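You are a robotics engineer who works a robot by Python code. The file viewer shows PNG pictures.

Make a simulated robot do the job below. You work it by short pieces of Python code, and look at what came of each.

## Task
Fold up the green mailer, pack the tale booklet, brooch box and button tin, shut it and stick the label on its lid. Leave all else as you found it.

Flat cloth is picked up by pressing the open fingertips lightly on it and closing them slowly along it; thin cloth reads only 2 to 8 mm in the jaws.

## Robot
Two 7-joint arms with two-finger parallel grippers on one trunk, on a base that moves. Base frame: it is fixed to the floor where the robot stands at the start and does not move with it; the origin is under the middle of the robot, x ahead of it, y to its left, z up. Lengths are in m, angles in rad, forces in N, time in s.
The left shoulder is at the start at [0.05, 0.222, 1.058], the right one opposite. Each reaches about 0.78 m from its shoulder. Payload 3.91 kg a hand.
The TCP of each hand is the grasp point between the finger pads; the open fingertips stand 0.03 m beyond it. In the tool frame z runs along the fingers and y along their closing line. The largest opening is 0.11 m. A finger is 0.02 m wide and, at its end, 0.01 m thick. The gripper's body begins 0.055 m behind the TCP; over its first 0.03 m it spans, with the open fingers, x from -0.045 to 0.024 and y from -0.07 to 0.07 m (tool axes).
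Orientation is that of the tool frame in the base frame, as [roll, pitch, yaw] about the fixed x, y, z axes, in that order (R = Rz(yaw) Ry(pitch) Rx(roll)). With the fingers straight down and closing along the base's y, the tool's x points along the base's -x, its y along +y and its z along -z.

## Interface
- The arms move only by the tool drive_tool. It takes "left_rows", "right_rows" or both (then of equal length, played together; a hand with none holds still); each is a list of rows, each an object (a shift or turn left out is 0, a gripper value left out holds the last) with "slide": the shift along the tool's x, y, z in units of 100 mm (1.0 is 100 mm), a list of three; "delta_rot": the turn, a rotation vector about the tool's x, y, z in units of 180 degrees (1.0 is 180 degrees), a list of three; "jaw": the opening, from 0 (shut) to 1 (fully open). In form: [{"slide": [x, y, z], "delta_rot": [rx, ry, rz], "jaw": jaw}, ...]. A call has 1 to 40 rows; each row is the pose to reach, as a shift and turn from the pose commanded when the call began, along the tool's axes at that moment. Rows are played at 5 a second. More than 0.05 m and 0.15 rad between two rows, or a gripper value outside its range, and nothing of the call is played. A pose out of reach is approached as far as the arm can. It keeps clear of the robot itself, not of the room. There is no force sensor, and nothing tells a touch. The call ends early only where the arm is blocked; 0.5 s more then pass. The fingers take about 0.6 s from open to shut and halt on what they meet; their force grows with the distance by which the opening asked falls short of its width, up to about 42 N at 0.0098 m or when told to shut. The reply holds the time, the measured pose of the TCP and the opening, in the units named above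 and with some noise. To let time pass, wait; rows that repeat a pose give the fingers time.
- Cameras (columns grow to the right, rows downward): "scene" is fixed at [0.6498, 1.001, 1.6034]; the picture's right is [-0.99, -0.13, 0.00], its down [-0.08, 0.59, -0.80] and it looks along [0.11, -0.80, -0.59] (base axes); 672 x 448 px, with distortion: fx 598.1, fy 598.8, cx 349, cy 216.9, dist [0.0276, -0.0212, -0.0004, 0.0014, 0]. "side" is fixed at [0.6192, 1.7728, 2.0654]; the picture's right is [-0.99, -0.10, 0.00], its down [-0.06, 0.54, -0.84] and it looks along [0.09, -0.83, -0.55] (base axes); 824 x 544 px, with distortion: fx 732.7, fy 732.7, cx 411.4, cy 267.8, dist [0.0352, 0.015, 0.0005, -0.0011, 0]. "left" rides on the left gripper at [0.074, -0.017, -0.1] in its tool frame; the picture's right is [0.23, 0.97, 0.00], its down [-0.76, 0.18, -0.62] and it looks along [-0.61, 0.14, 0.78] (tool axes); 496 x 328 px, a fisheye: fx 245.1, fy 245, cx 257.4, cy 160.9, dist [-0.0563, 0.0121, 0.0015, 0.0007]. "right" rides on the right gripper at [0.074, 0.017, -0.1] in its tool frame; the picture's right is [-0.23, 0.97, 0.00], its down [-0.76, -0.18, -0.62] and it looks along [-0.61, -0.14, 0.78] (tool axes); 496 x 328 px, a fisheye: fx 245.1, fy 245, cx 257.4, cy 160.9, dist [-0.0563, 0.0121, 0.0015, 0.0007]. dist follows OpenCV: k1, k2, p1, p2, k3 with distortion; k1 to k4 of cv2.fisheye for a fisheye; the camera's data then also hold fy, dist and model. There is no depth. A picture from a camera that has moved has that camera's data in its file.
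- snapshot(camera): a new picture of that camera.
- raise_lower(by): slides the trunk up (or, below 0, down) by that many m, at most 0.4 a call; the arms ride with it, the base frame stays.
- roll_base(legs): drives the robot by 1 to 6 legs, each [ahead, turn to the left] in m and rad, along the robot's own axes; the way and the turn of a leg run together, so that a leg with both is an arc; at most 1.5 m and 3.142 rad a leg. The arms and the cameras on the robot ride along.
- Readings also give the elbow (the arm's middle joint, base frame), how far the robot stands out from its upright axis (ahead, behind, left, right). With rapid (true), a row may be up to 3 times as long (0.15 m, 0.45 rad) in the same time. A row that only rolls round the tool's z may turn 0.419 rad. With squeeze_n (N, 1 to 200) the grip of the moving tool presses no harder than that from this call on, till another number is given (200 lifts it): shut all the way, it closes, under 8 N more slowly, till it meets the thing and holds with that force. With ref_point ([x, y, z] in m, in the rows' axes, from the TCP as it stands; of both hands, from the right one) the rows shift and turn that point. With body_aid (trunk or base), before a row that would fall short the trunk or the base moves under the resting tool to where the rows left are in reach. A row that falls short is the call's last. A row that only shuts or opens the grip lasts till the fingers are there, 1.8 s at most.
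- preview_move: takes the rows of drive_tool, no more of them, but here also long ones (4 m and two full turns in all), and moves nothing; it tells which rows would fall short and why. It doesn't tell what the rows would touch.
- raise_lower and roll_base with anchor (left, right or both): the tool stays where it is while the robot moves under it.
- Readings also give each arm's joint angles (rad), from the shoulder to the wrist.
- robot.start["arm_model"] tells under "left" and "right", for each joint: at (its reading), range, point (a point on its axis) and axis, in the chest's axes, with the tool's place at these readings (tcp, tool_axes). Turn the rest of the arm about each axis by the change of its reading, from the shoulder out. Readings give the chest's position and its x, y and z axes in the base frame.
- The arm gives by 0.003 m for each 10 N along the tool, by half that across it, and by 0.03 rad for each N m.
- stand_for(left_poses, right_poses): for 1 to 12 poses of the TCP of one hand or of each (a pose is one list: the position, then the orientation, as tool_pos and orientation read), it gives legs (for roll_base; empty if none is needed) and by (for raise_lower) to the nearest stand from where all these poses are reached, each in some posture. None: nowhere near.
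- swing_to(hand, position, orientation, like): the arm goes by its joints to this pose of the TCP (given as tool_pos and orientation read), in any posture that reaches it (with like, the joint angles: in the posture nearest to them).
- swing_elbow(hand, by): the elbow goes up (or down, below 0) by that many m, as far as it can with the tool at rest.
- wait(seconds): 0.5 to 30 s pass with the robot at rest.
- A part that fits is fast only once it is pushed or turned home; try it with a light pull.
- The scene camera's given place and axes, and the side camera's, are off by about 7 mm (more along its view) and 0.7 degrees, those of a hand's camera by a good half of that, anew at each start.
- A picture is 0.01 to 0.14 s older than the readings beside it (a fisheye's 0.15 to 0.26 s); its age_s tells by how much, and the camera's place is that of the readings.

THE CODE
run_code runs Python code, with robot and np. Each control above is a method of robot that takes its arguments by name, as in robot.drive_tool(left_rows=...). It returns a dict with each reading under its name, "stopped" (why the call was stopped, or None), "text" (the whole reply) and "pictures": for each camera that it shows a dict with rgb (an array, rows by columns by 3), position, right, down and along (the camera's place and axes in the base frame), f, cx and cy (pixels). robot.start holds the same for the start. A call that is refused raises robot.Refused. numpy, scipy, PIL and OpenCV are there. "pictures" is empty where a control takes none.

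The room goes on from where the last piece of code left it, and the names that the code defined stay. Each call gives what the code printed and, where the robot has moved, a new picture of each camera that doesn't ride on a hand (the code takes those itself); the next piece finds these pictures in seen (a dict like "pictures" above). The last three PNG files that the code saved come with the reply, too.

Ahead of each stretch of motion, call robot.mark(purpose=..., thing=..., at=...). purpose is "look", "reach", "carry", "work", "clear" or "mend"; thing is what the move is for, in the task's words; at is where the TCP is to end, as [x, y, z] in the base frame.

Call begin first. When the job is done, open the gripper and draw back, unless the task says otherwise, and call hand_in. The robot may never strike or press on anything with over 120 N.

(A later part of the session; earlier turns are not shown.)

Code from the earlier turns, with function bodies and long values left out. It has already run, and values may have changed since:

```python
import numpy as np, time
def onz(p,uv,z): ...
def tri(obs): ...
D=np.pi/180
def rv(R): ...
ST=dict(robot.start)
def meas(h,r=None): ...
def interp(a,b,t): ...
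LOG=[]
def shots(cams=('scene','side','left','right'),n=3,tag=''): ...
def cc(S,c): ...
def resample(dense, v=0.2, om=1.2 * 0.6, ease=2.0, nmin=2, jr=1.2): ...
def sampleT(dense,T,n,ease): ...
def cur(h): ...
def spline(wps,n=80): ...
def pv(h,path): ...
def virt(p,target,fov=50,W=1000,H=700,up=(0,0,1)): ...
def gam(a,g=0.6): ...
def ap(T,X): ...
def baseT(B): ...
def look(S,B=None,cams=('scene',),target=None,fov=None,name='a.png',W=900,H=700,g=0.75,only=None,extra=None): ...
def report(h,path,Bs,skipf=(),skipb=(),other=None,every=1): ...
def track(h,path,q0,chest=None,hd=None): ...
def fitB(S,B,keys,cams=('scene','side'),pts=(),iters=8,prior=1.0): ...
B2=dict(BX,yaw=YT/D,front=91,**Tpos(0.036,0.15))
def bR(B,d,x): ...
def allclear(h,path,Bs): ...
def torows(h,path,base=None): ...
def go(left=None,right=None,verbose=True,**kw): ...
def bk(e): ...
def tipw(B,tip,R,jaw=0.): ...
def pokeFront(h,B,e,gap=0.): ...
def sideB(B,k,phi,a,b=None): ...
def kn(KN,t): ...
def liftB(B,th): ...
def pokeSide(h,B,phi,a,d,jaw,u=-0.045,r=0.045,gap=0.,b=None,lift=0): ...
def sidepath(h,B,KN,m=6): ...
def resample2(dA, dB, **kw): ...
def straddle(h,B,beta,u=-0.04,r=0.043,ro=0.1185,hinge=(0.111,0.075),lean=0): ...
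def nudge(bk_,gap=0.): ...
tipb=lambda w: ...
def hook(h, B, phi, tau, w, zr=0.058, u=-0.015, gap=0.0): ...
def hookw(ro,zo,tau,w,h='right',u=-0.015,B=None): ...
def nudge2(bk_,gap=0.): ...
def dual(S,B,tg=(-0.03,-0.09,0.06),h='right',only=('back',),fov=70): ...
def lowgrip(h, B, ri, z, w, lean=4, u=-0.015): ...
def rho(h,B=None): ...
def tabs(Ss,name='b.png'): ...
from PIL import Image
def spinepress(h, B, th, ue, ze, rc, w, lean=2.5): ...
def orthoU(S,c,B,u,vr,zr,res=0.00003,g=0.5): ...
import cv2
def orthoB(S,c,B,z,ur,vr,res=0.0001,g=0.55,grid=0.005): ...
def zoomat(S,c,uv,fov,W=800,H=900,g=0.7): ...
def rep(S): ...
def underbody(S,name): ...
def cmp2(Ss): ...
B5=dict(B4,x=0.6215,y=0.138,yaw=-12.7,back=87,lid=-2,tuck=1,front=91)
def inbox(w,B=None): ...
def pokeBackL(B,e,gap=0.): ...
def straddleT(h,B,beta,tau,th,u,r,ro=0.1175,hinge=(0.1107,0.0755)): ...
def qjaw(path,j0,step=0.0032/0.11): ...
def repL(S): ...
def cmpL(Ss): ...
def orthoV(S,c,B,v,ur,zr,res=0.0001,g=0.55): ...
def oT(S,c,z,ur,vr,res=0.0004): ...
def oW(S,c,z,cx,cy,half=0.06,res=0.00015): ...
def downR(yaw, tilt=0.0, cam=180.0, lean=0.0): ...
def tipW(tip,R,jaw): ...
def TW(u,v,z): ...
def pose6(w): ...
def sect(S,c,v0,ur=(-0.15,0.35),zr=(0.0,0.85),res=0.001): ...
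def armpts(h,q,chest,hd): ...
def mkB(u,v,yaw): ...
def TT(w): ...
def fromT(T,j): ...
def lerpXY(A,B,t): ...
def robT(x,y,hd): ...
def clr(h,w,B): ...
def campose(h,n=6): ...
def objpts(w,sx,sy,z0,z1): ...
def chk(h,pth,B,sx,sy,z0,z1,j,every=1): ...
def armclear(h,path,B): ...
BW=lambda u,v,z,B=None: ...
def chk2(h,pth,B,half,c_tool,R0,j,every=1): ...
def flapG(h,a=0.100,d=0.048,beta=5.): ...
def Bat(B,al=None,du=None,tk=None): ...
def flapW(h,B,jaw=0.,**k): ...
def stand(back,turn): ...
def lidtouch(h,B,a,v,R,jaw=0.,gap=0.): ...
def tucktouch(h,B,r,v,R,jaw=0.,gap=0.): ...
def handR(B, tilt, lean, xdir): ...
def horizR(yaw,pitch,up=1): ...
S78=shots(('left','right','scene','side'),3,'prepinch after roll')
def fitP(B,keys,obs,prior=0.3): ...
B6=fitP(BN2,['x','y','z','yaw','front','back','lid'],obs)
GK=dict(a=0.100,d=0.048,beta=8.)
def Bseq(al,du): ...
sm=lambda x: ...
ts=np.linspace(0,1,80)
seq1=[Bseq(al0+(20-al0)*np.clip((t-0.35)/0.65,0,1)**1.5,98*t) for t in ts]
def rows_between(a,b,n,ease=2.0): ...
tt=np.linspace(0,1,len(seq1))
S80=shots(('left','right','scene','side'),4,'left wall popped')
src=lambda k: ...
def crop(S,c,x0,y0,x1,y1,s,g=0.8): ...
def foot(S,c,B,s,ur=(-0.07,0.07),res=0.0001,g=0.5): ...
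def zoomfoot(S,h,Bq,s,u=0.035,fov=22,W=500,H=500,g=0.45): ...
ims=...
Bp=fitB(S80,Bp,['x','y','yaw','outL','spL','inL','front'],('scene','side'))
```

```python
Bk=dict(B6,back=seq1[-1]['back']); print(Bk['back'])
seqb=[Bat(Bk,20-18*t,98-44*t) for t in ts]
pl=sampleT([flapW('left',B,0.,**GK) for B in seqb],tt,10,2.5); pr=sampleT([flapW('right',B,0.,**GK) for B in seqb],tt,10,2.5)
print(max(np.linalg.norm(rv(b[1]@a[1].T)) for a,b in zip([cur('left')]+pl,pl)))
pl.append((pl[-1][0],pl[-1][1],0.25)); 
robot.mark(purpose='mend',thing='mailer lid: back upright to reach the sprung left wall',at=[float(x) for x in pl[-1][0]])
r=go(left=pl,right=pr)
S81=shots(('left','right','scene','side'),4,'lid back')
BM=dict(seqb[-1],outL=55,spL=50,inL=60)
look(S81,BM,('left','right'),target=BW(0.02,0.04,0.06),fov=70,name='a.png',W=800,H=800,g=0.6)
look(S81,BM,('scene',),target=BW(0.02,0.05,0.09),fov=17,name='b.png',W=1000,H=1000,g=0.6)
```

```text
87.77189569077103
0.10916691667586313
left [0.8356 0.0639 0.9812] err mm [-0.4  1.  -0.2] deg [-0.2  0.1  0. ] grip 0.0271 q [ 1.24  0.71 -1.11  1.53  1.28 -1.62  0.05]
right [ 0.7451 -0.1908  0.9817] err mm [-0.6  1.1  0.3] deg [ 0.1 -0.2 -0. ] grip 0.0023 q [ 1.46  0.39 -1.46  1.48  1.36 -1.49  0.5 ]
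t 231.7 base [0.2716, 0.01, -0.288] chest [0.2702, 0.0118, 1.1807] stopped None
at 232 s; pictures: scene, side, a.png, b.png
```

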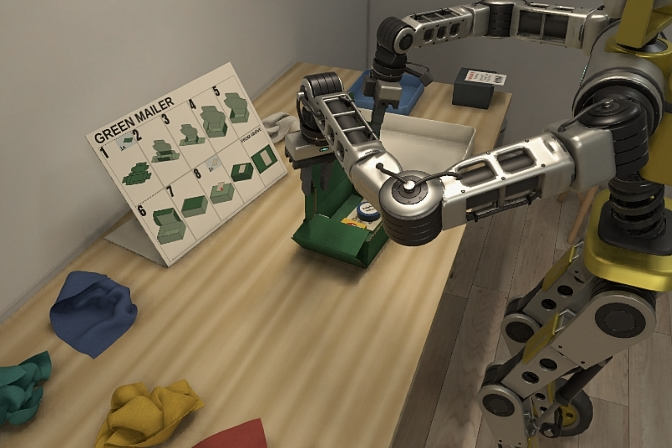

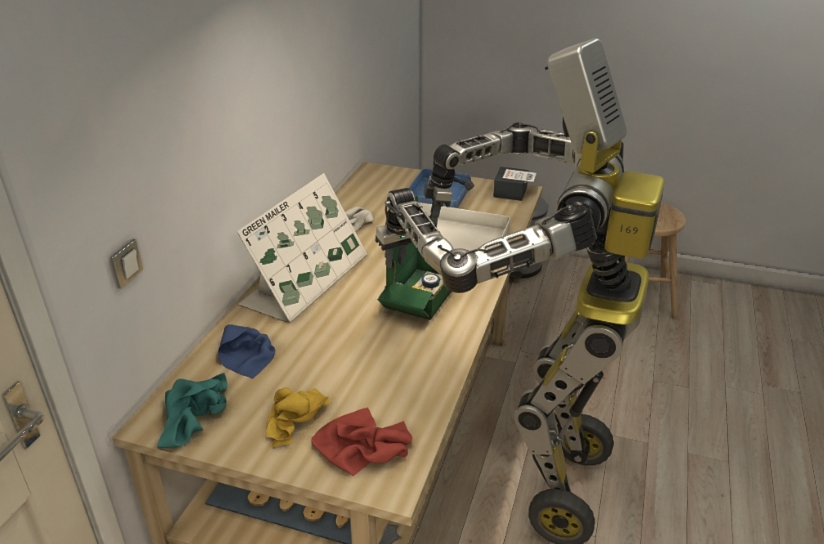

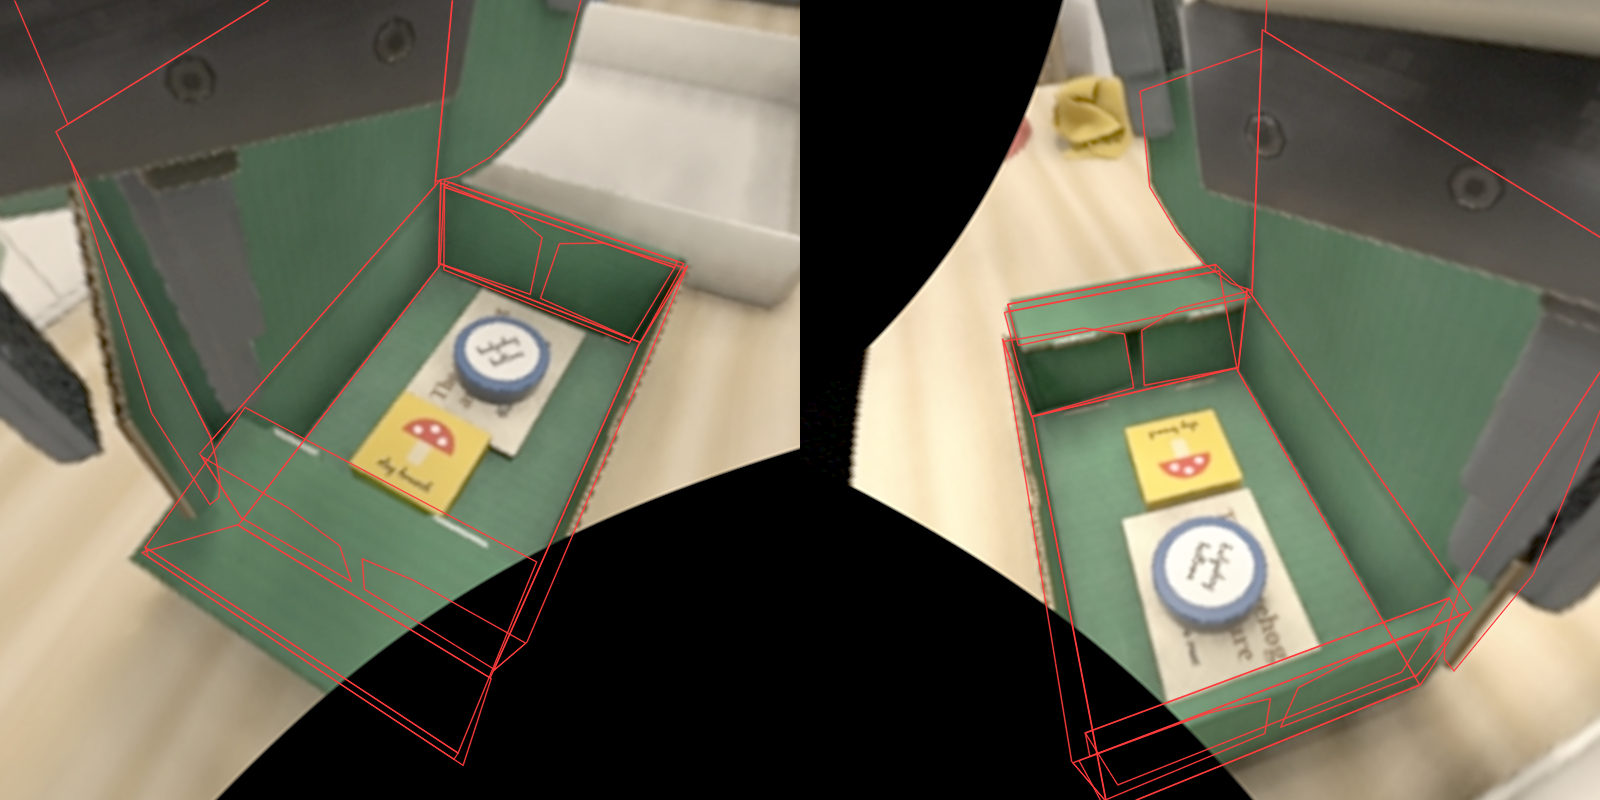

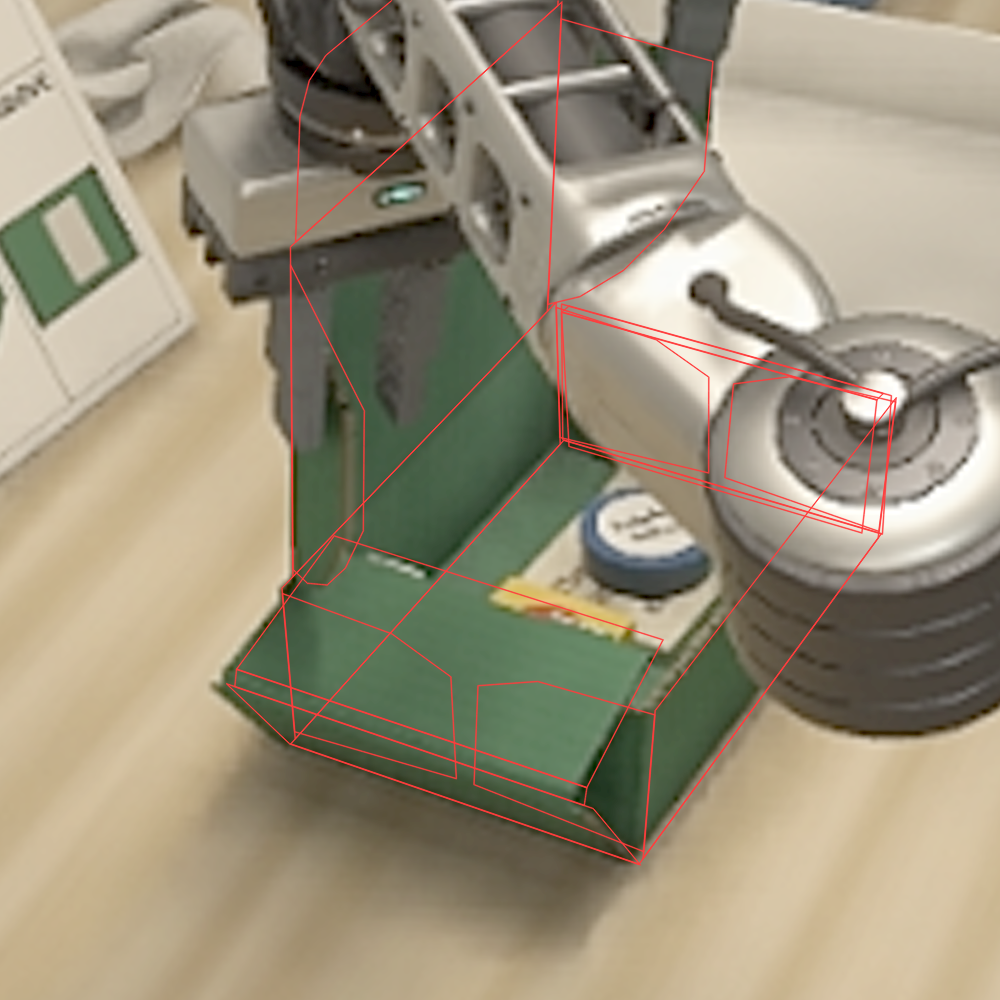

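```python
def vgrid(S,c,target,fov,nm,W=1100,H=1100,g=0.6):
    v=virt(cc(S,c),target,fov,W,H,(0,0,1)); v['rgb']=gam(v['rgb'],g); im=v['rgb'].copy()
    for k in range(0,max(W,H),100):
        cv2.line(im,(k,0),(k,10),(255,0,0),1); cv2.putText(im,str(k),(k+2,22),0,0.45,(255,0,0),1); cv2.line(im,(0,k),(10,k),(255,0,0),1); cv2.putText(im,str(k),(12,k+4),0,0.45,(255,0,0),1)
    Image.fromarray(im).save(nm); return v
L_=vgrid(S81,'left',BW(0.0,0.05,0.04),55,'a.png'); R_=vgrid(S81,'right',BW(0.0,0.06,0.04),34,'b.png')
```

```text
at 232 s; pictures: a.png, b.png
```

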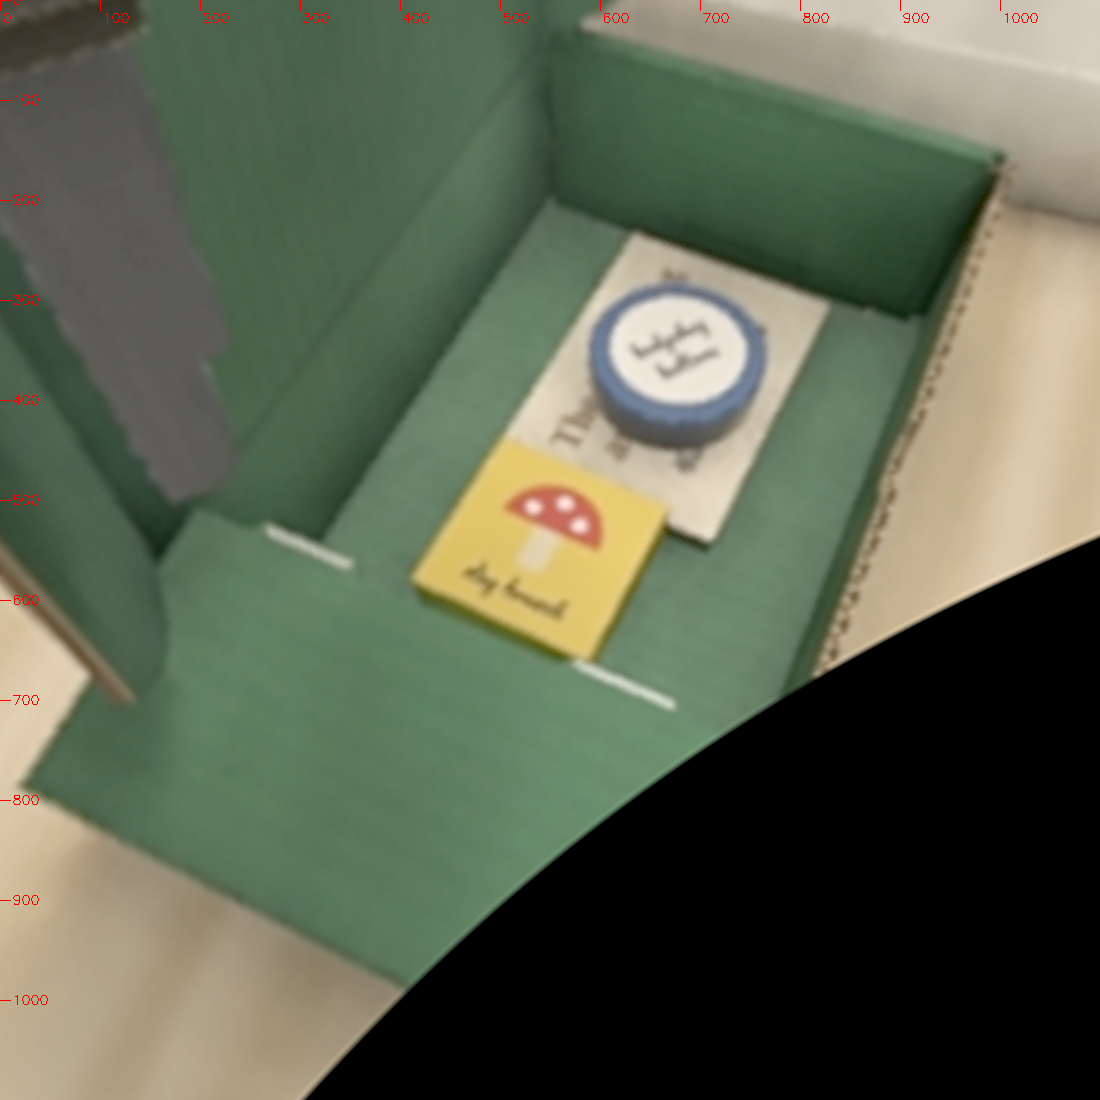

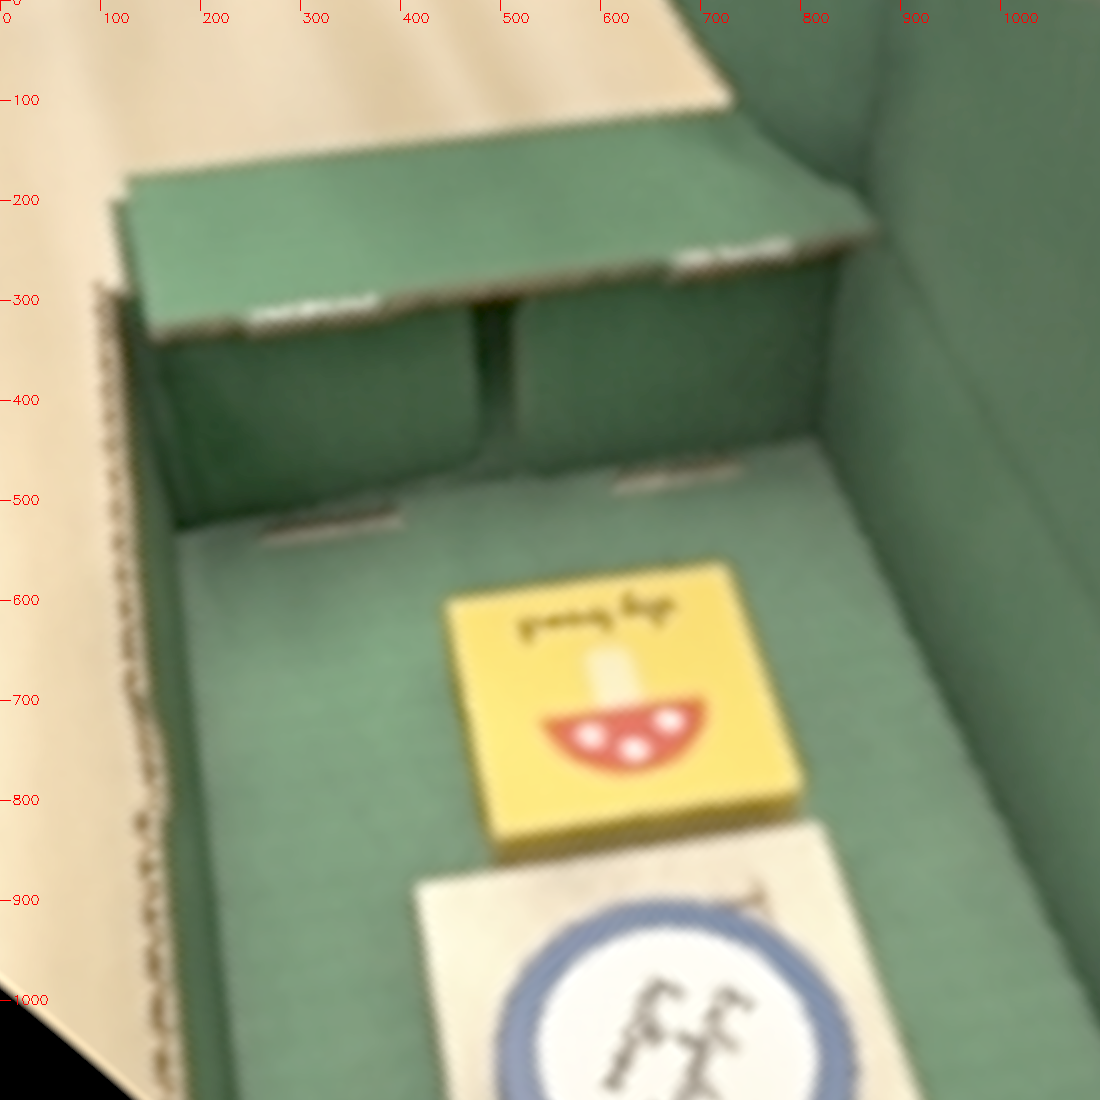

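```python
Bi=np.linalg.inv(baseT(B6))
T3=lambda a_,b_:(lambda X,e:((ap(Bi,X)[0]*1e3).round(1),e))(*tri([(L_,np.array(a_,float)),(R_,np.array(b_,float))]))
for nm,a_,b_ in(('stripeB back',(268,528),(792,248)),('stripeB front',(350,566),(678,260)),('stripeF back',(574,663),(378,301)),('stripeF front',(674,706),(250,318)),
                ('inner corner back',(197,508),(873,224)),
                ('bro LB',(412,580),(726,563)),('bro LF',(588,660),(446,602)),('bro RF',(667,509),(495,842)),('bro RB',(505,437),(802,788)),('book LF',(710,541),(416,886))):
    print(nm,*T3(a_,b_))
for nm,uv,z in(('slotF front',(262,533),1.2),('slotF back',(402,517),1.2),('slotB front',(613,481),1.2),('slotB back',(745,466),1.2),('floor corner F',(180,530),1.2),('floor corner B',(815,440),1.2),('front wall top L',(104,288),71)):
    print(nm,(ap(Bi,onz(R_,np.array(uv,float),B6['z']+z*1e-3))*1e3).round(1))
for nm,uv,z in(('floor corner RB',(553,200),1.2),('floor corner RF',(921,315),1.2),('book RB',(636,233),9),('book RF',(830,305),9),('apex back',(22,787),55),('apex2',(405,987),55),('front top R',(1003,160),71)):
    print(nm,(ap(Bi,onz(L_,np.array(uv,float),B6['z']+z*1e-3))*1e3).round(1))
for z in (55,58,61): print((ap(Bi,onz(R_,np.array([(128,178),(730,105),(112,203)],float),B6['z']+z*1e-3))*1e3).round(1).tolist())
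```

```text
stripeB back [52.5 88.8 77.6] [array([-1. , -0.7]), array([-1.3,  0.7])]
stripeB front [30.3 89.5 77.9] [array([-1.8, -1.1]), array([-2.3,  1.1])]
stripeF back [-26.   89.9  78. ] [array([-1.1, -0.5]), array([-1.4,  0.4])]
stripeF front [-49.3  90.   78.2] [array([-1.3, -0.5]), array([-1.6,  0.3])]
inner corner back [69.7 91.5 78.5] [array([-0.1, -0.1]), array([-0.1,  0.1])]
bro LB [35.9 63.7 20.8] [array([-2. , -1.2]), array([-3.1,  1.3])]
bro LF [-20.4  65.4  21.4] [array([-1. , -0.4]), array([-1.4,  0.4])]
bro RF [-21.9   9.9  18.9] [array([-0.4, -0.2]), array([-0.7,  0.2])]
bro RB [33.4  7.8 20.6] [array([-1.5, -0.9]), array([-2.8,  1.1])]
book LF [-36.7   9.7  10.2] [array([-0.9, -0.4]), array([-1.5,  0.4])]
slotF front [[-53.1 112.6   1.2]]
slotF back [[-22.5 110.6   1.2]]
slotB front [[ 25.8 111.4   1.2]]
slotB back [[ 56.2 109.5   1.2]]
floor corner F [[-70.6 117.5   1.2]]
floor corner B [[ 74.4 114.2   1.2]]
front wall top L [[-74.8 114.2  71. ]]
floor corner RB [[  71.  -110.2    1.2]]
floor corner RF [[ -71.7 -113.5    1.2]]
book RB [[  33.1 -100.1    9. ]]
book RF [[-41.4 -96.9   9. ]]
apex back [[ 78.2 161.1  55. ]]
apex2 [[-20.7 161.6  55. ]]
front top R [[ -74.7 -113.3   71. ]]
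[[-69.3, 173.6, 55.0], [67.5, 172.2, 55.0], [-73.2, 165.0, 55.0]]
[[-69.0, 169.1, 58.0], [65.9, 167.7, 58.0], [-72.9, 160.6, 58.0]]
[[-68.8, 164.6, 61.0], [64.3, 163.2, 61.0], [-72.7, 156.2, 61.0]]
at 232 s; pictures: none, as the robot has not moved
```

```python
BM=dict(seqb[-1],outL=50.7,spL=58,inL=58,duL=48)
def strad(vi,zi,vo,zo,u=-0.008,th=15.,B=None):
    B=B or B6; vi,zi,vo,zo=np.array([vi,zi,vo,zo])*1e-3
    t=np.arctan2(zi-zo,vo-vi); w=np.hypot(zi-zo,vo-vi); dz=0.010*np.sin(th*D)
    d=np.array([-np.sin(th*D),np.sin(t)*np.cos(th*D),np.cos(t)*np.cos(th*D)]); R=bR(B,d,(-1,0,0))
    return tipw(B,(u,(vi+vo)/2+dz*np.sin(t),(zi+zo)/2+dz*np.cos(t)),R,w/0.11)
l=cur('left')
lup=(l[0]-0.036*l[1][:,2],l[1],0.25)
n0=strad(79,100,177,100,0.0,18); n1=strad(79,40,177,40,0.0,18); n2=strad(78.5,12,176.5,12,0.003,18); n3=strad(67.5,12,165.5,12,0.003,18)
mid=(BW(-0.012,0.135,0.222),interp(lup,n0,0.45)[1],0.5)
dn=spline([l,lup,mid,n0,n1,n2],200); pa=qjaw(resample(dn,v=0.15),0.25); print(len(pa),[round(w[2]*110) for w in pa]); pv('left',pa+[n3])
report('left',pa+[n3],BM,skipf=('base',),other=[cur('right')])
Q,E=track('left',pa,ST['left_joint angles']); print(Q[-1].round(2),E.max())
```

```text
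12 [28, 32, 43, 57, 70, 83, 93, 98, 98, 98, 98, 98]
preview: every row is in reach
 0 fing duL 6 body tuck 18 table 176 tray 292 wr 0.45 hand 156
 1 fing duL 12 body tuck 27 table 197 tray 301 wr 0.45 hand 159
 2 fing duL 18 body tuck 41 table 203 tray 301 wr 0.43 hand 158
 3 fing duL 18 body tuck 57 table 195 tray 291 wr 0.40 hand 154
 4 fing duL 20 body tuck 58 table 180 tray 277 wr 0.39 hand 151
 5 fing duL 25 body tuck 56 table 152 tray 259 wr 0.39 hand 148
 6 fing duL 31 body duL 38 table 125 tray 243 wr 0.39 hand 148
 7 fing inL 21 body duL 14 table 97 tray 235 wr 0.39 hand 150
 8 fing inL 12 body duL 10 table 69 tray 231 wr 0.40 hand 157
 9 fing inL 12 body duL 11 table 41 tray 228 wr 0.41 hand 168
10 fing inL 12 body duL 13 table 20 tray 227 wr 0.42 hand 169
11 fing inL 12 body inL 10 table 13 tray 227 wr 0.42 hand 169
12 fing spL 3 body inL 10 table 13 tray 216 wr 0.42 hand 158
[ 0.88  0.76 -1.21  1.68  0.84 -1.27  0.85] 2.0249959293571515e-05
at 232 s; pictures: scene, side
```

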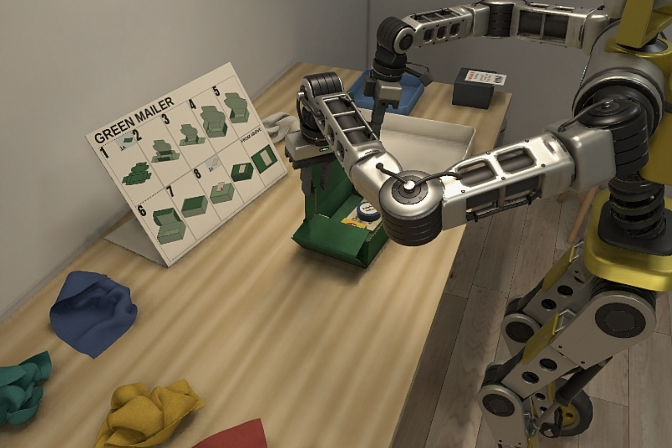

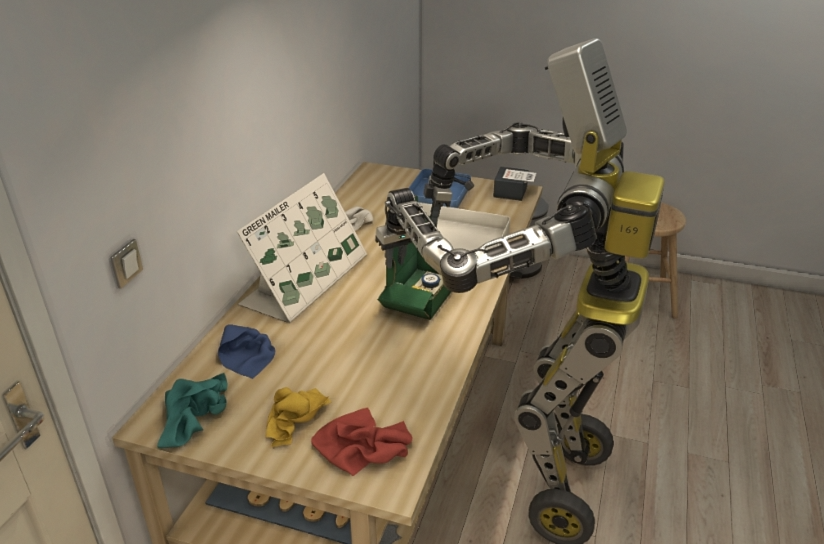

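```python
n0=strad(80,100,184,100,-0.022,18); n1=strad(80,45,184,45,-0.008,18); n2=strad(79.5,12,183.5,12,0.002,18); n3=strad(68,12,172,12,0.002,18)
mid=(BW(-0.022,0.137,0.218),interp(lup,n0,0.5)[1],0.55)
dn=spline([l,lup,mid,n0,n1,n2],200); pa=qjaw(resample(dn,v=0.13),0.25)+resample(spline([n2,n3]),v=0.03,ease=1.0)
print(len(pa),allclear('left',pa[3:],BM)); t_=pv('left',pa)
robot.mark(purpose='mend',thing='brooch box: nudge it clear of the left wall',at=[float(x) for x in n3[0]])
if 'every row is in reach' in t_: r=go(left=pa)
S82=shots(('left','right','scene'),4,'nudged brooch')
L_=vgrid(S82,'left',BW(0.0,0.08,0.03),90,'a.png'); R_=vgrid(S82,'right',BW(0.0,0.0,0.03),44,'b.png')
```

```text
16 [ 10. 217.  14.]
preview: every row is in reach
left [0.7961 0.0621 0.8265] err mm [0.4 1.  1.1] deg [-0.  -0.2  0.1] grip 0.1036 q [ 0.89  0.75 -1.23  1.69  0.83 -1.28  0.88]
right [ 0.7452 -0.1908  0.9817] err mm [-0.5  1.1  0.3] deg [-0.1 -0.1  0.1] grip 0.0023 q [ 1.46  0.39 -1.46  1.48  1.36 -1.5   0.51]
t 235.2 base [0.2716, 0.01, -0.288] chest [0.2703, 0.0118, 1.181] stopped None
at 235 s; pictures: scene, side, a.png, b.png
```

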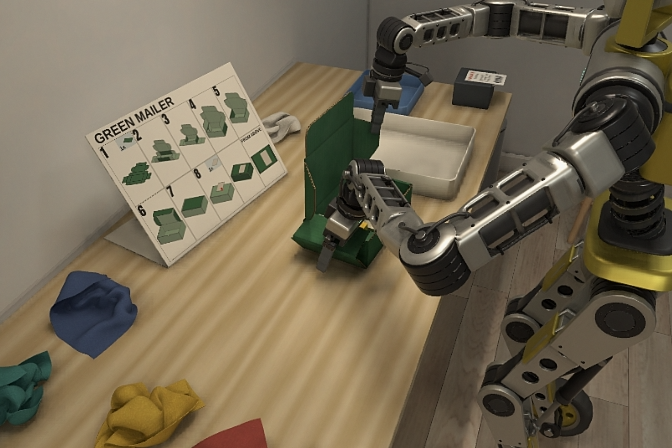

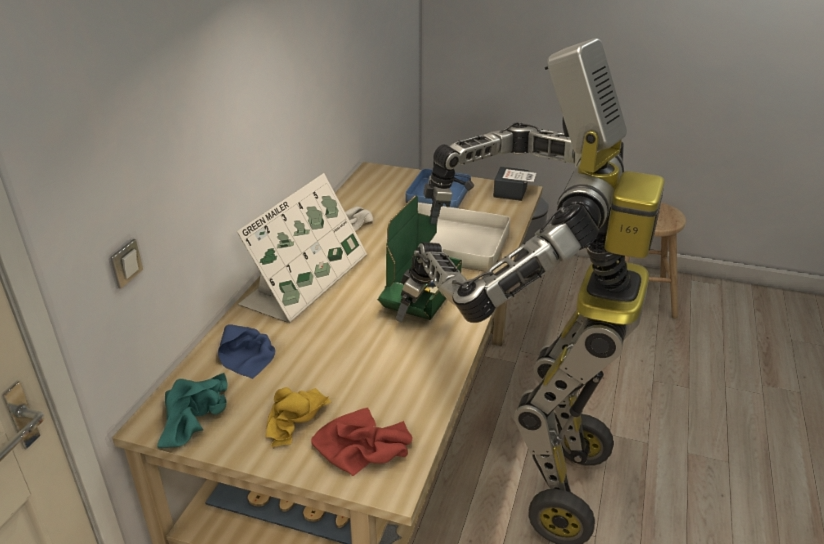

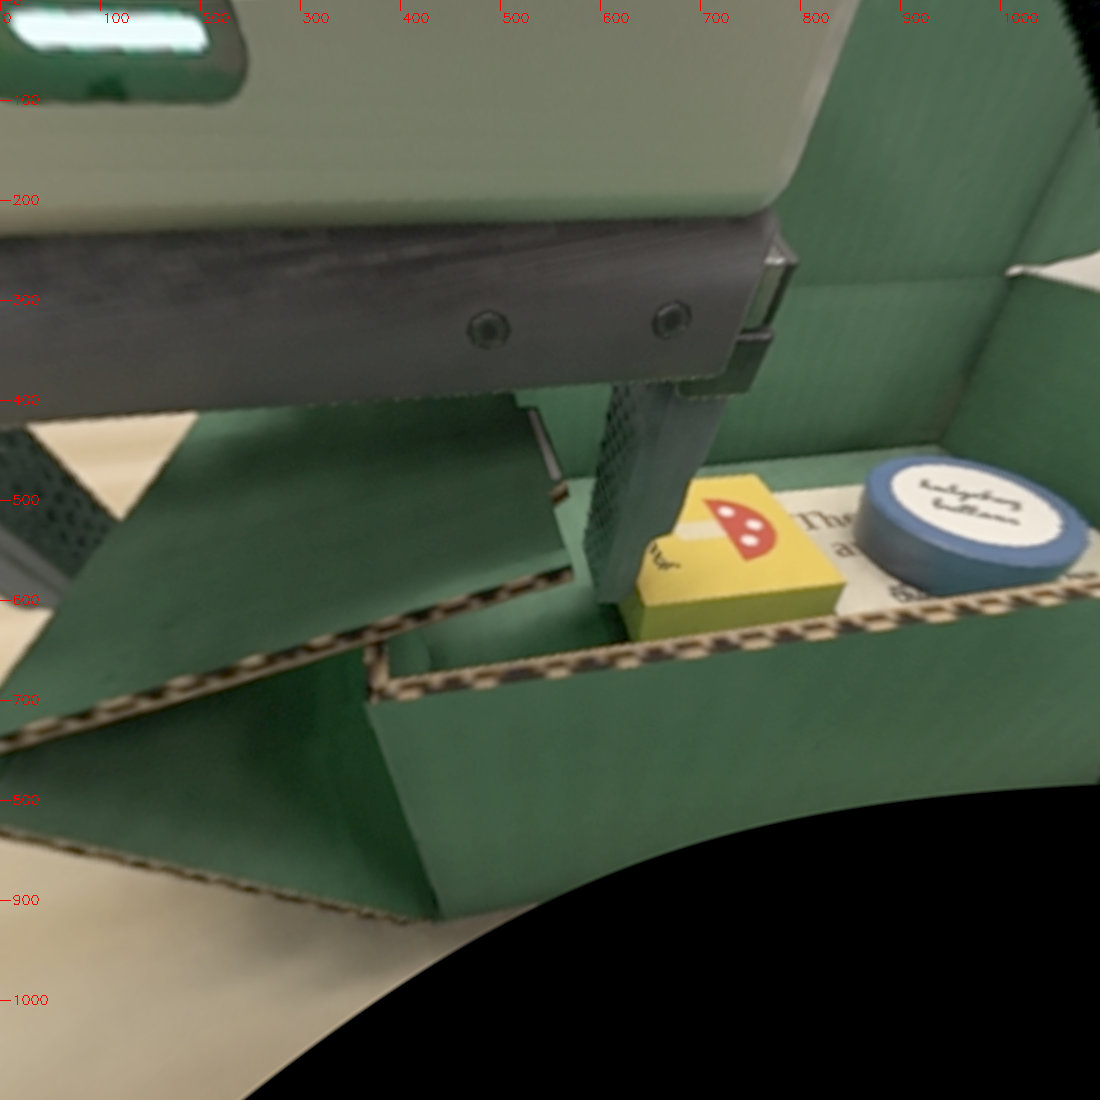

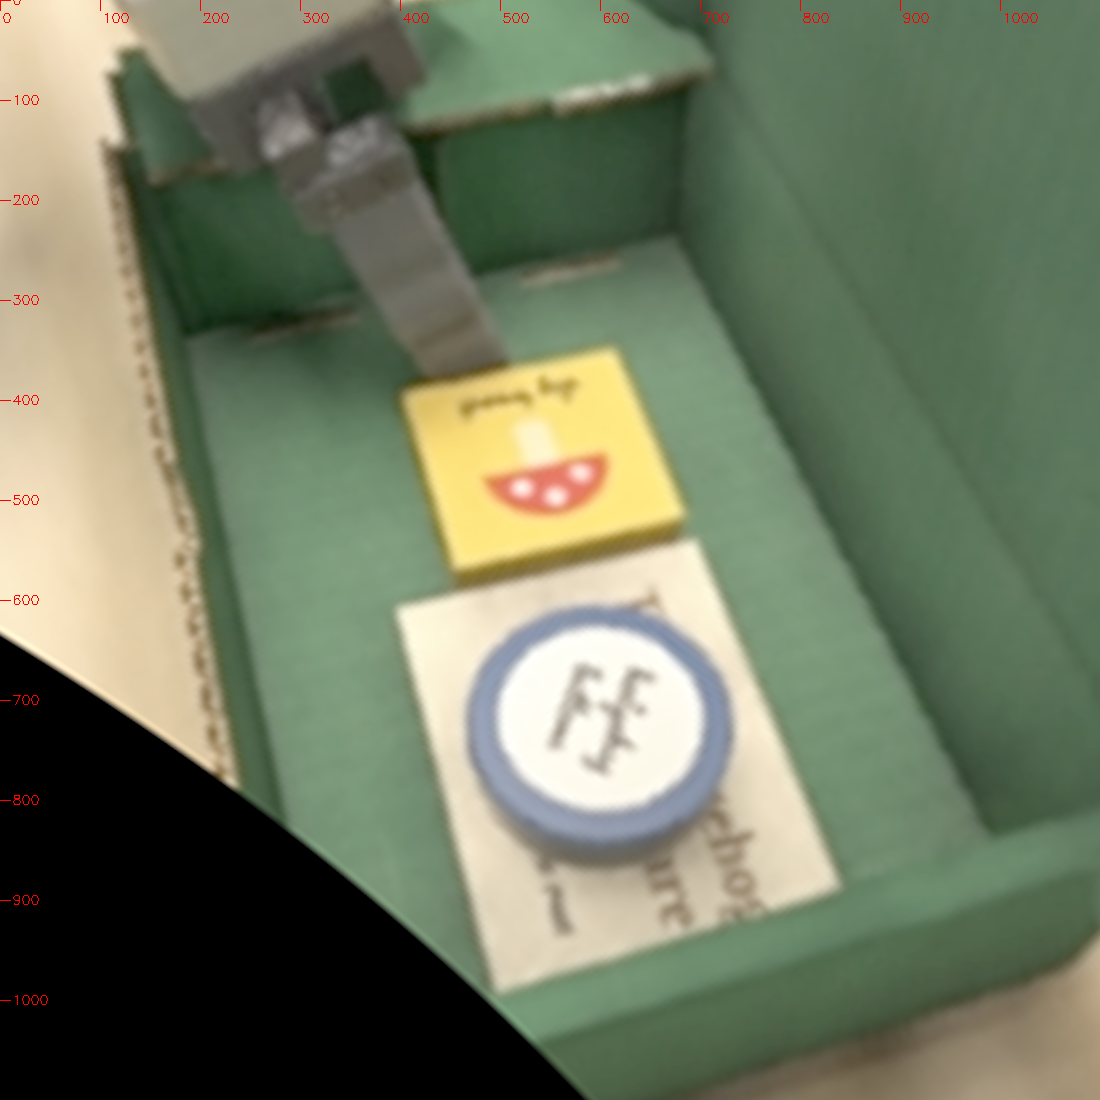

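```python
for nm,uv,z in(('slotF front',(247,335),1.2),('slotF back',(358,314),1.2),('slotB front',(523,280),1.2),('slotB back',(622,261),1.2),('bro LF',(403,391),20.5),('bro LB',(614,348),20.5),('book RF',(497,993),10),('book RB',(841,885),10),('front wall top L',(105,142),71)):
    print(nm,(ap(Bi,onz(R_,np.array(uv,float),B6['z']+z*1e-3))*1e3).round(1))
for nm,uv,z in(('bro LF',(645,607),20.5),('bro RF',(845,583),20.5),('front wall top L',(368,697),71),('ear',(376,640),69),('floor corner RB',(940,446),1.2)):
    print(nm,(ap(Bi,onz(L_,np.array(uv,float),B6['z']+z*1e-3))*1e3).round(1))
Image.fromarray(orthoU(S82,'left',B6,-0.073,(-0.175,-0.075),(-0.005,0.095),0.0001,0.6)).save('a.png')
```

```text
slotF front [[-54.5 112.3   1.2]]
slotF back [[-22.8 110.9   1.2]]
slotB front [[ 26.2 110.    1.2]]
slotB back [[ 56.3 108.8   1.2]]
bro LF [[-19.9  61.9  20.5]]
bro LB [[36.3 59.9 20.5]]
book RF [[-38.6 -88.5  10. ]]
book RB [[ 36.  -88.4  10. ]]
front wall top L [[-75.2 115.   71. ]]
bro LF [[-17.6  55.8  20.5]]
bro RF [[-18.9  -0.5  20.5]]
front wall top L [[-73.6 111.5  71. ]]
ear [[-63.3 111.6  69. ]]
floor corner RB [[  75.8 -118.4    1.2]]
at 235 s; pictures: a.png
```

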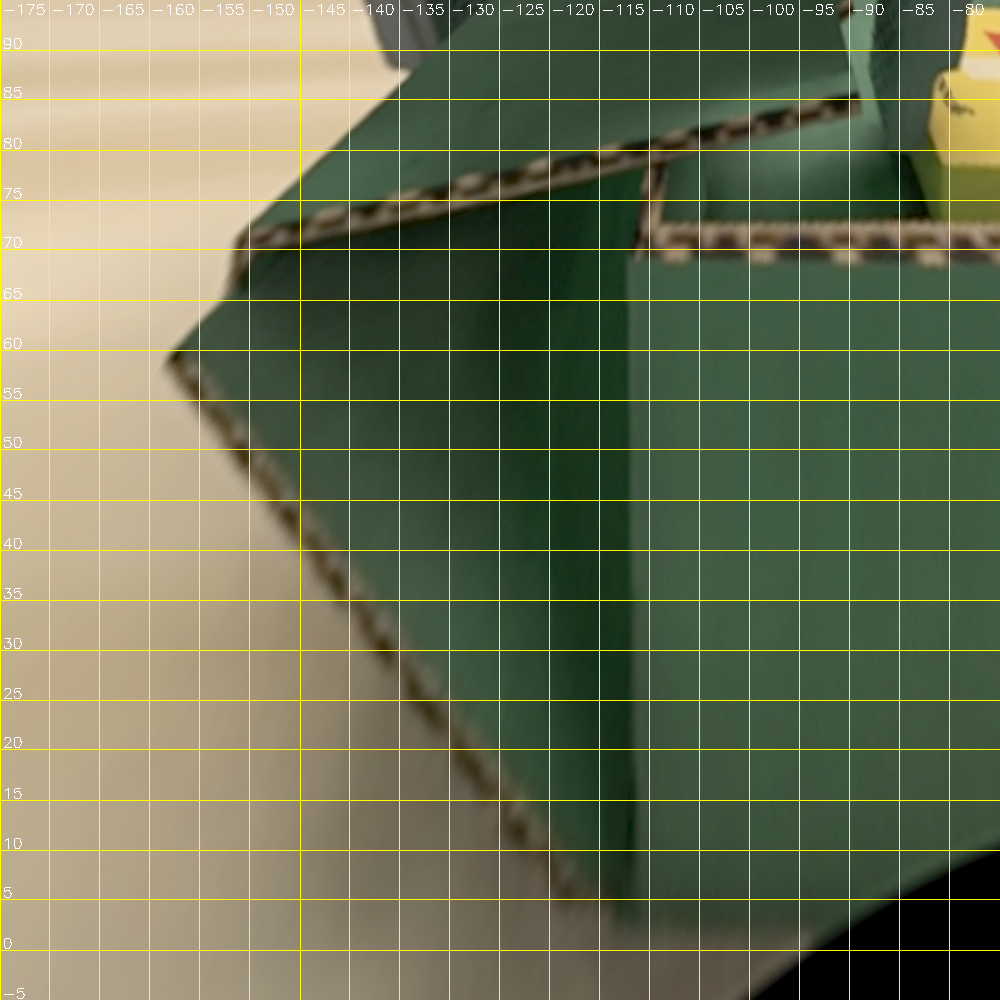

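```python
KW=[(73,45,174,30,-0.006,17),(78,84,166,44,-0.016,16),(79,83,152,46,-0.016,15),(76,76,136,48,-0.015,15),(72,66,124,48,-0.013,15),(70.5,48,120.5,42,-0.009,15),(77,37.8,119.3,36,-0.007,15),(82.4,29.2,118,29,-0.005,15),(86.6,20.5,117.6,21,-0.003,15)]
WS=[strad(a,b+2,c,d+2,u,th) for a,b,c,d,u,th in KW]
l=cur('left')
d1=spline([l]+WS[:6],160); p1=qjaw(resample(d1,v=0.075,om=0.5,jr=0.22,ease=2),l[2]); print(len(p1),[round(w[2]*110) for w in p1]); pv('left',p1)
report('left',p1,BM,skipf=('base','inL','spL','outL'),skipb=('inL','spL','outL'),other=[cur('right')],every=2)
def tipsB(w,B=None):
    Ti_=np.linalg.inv(baseT(B or B6)); return [(ap(Ti_,w[0]+w[1]@np.array([0.01,s*w[2]*0.055,0.03]))[0]*1e3).round(1).tolist() for s in(-1,1)]
for w in p1: print(tipsB(w))
```

```text
18 [104, 104, 104, 99, 99, 94, 89, 84, 80, 75, 70, 66, 61, 57, 57, 50, 50, 50]
preview: every row is in reach
 0 fing efL 41 body duL 15 table 16 tray 218 wr 0.42 hand 166
 2 fing efL 36 body duL 15 table 31 tray 226 wr 0.41 hand 181
 4 fing efL 36 body duL 21 table 43 tray 235 wr 0.40 hand 197
 6 fing efL 36 body duL 22 table 44 tray 240 wr 0.41 hand 204
 8 fing efL 36 body duL 21 table 45 tray 239 wr 0.41 hand 202
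10 fing efL 27 body duL 21 table 47 tray 237 wr 0.41 hand 196
12 fing efL 17 body duL 20 table 48 tray 234 wr 0.41 hand 187
14 fing efL 10 body duL 18 table 48 tray 227 wr 0.40 hand 172
16 fing efL 6 body duL 17 table 45 tray 225 wr 0.40 hand 151
17 fing efL 6 body duL 18 table 44 tray 225 wr 0.41 hand 149
[[-8.4, 68.5, 16.3], [-8.4, 172.5, 14.5]]
[[-11.2, 70.0, 29.2], [-11.2, 173.8, 22.0]]
[[-15.5, 72.0, 46.8], [-15.5, 174.9, 31.6]]
[[-19.4, 75.5, 62.5], [-19.3, 171.9, 38.6]]
[[-23.3, 76.9, 77.7], [-23.2, 170.5, 44.7]]
[[-25.7, 79.3, 85.5], [-25.7, 164.6, 46.6]]
[[-26.0, 80.2, 85.2], [-25.9, 160.8, 47.1]]
[[-25.8, 80.3, 84.9], [-25.8, 156.2, 47.8]]
[[-25.7, 80.1, 84.5], [-25.7, 151.3, 48.5]]
[[-25.4, 79.5, 82.7], [-25.4, 146.8, 49.4]]
[[-25.2, 78.4, 80.6], [-25.2, 141.8, 50.0]]
[[-24.8, 77.3, 78.4], [-24.8, 136.8, 50.3]]
[[-24.2, 75.7, 75.1], [-24.2, 131.7, 50.7]]
[[-23.5, 73.7, 71.0], [-23.5, 126.6, 50.7]]
[[-22.3, 70.6, 66.8], [-22.3, 124.5, 49.4]]
[[-20.5, 71.4, 58.5], [-20.5, 120.6, 47.7]]
[[-19.2, 70.6, 52.2], [-19.2, 120.4, 45.0]]
[[-18.7, 70.5, 50.0], [-18.7, 120.5, 44.0]]
at 235 s; pictures: scene, side
```

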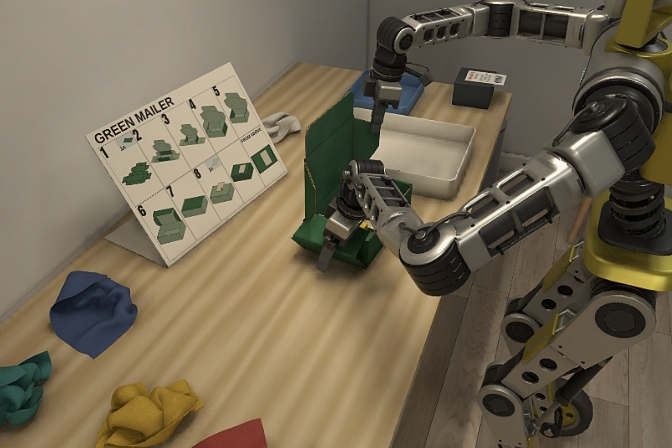

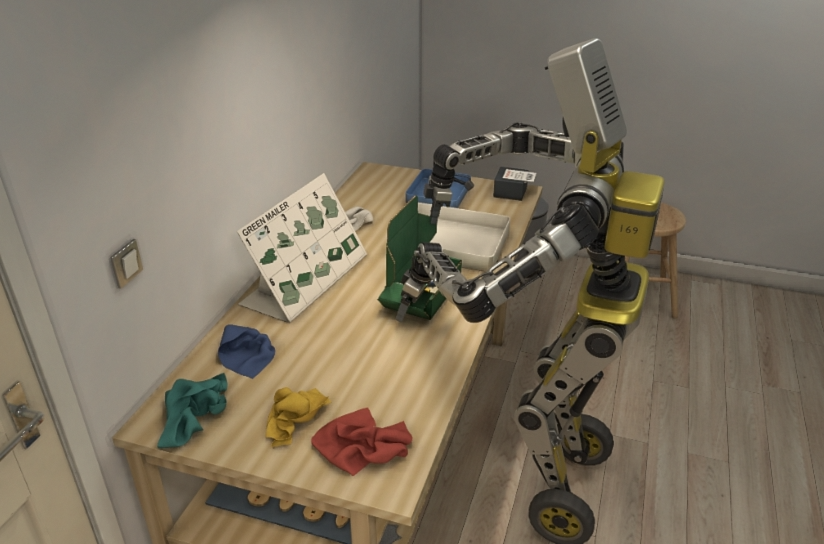

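```python
robot.mark(purpose='mend',thing='green mailer: raise the left wall and roll its inner panel in',at=[float(x) for x in WS[5][0]])
r=go(left=p1)
S83=shots(('left','right','scene'),4,'wall up, panel 32')
L_=vgrid(S83,'left',BW(0.0,0.08,0.03),90,'a.png',900,900); R_=vgrid(S83,'right',BW(0.0,0.04,0.04),36,'b.png',900,900)
Image.fromarray(orthoU(S83,'left',B6,-0.071,(-0.135,-0.045),(0.0,0.09),0.0001,0.6)).save('c.png')
```

```text
left [0.781  0.0453 0.8621] err mm [1.1 0.6 2. ] deg [-0.1 -0.   0.1] grip 0.0567 q [ 0.93  0.77 -1.18  1.75  1.   -1.3   0.88]
right [ 0.7451 -0.191   0.9817] err mm [-0.6  0.9  0.3] deg [-0.  -0.3  0. ] grip 0.0023 q [ 1.46  0.39 -1.46  1.48  1.36 -1.49  0.51]
t 239.3 base [0.2716, 0.01, -0.288] chest [0.2709, 0.0117, 1.1832] stopped None
at 239 s; pictures: scene, side, a.png, b.png, c.png
```

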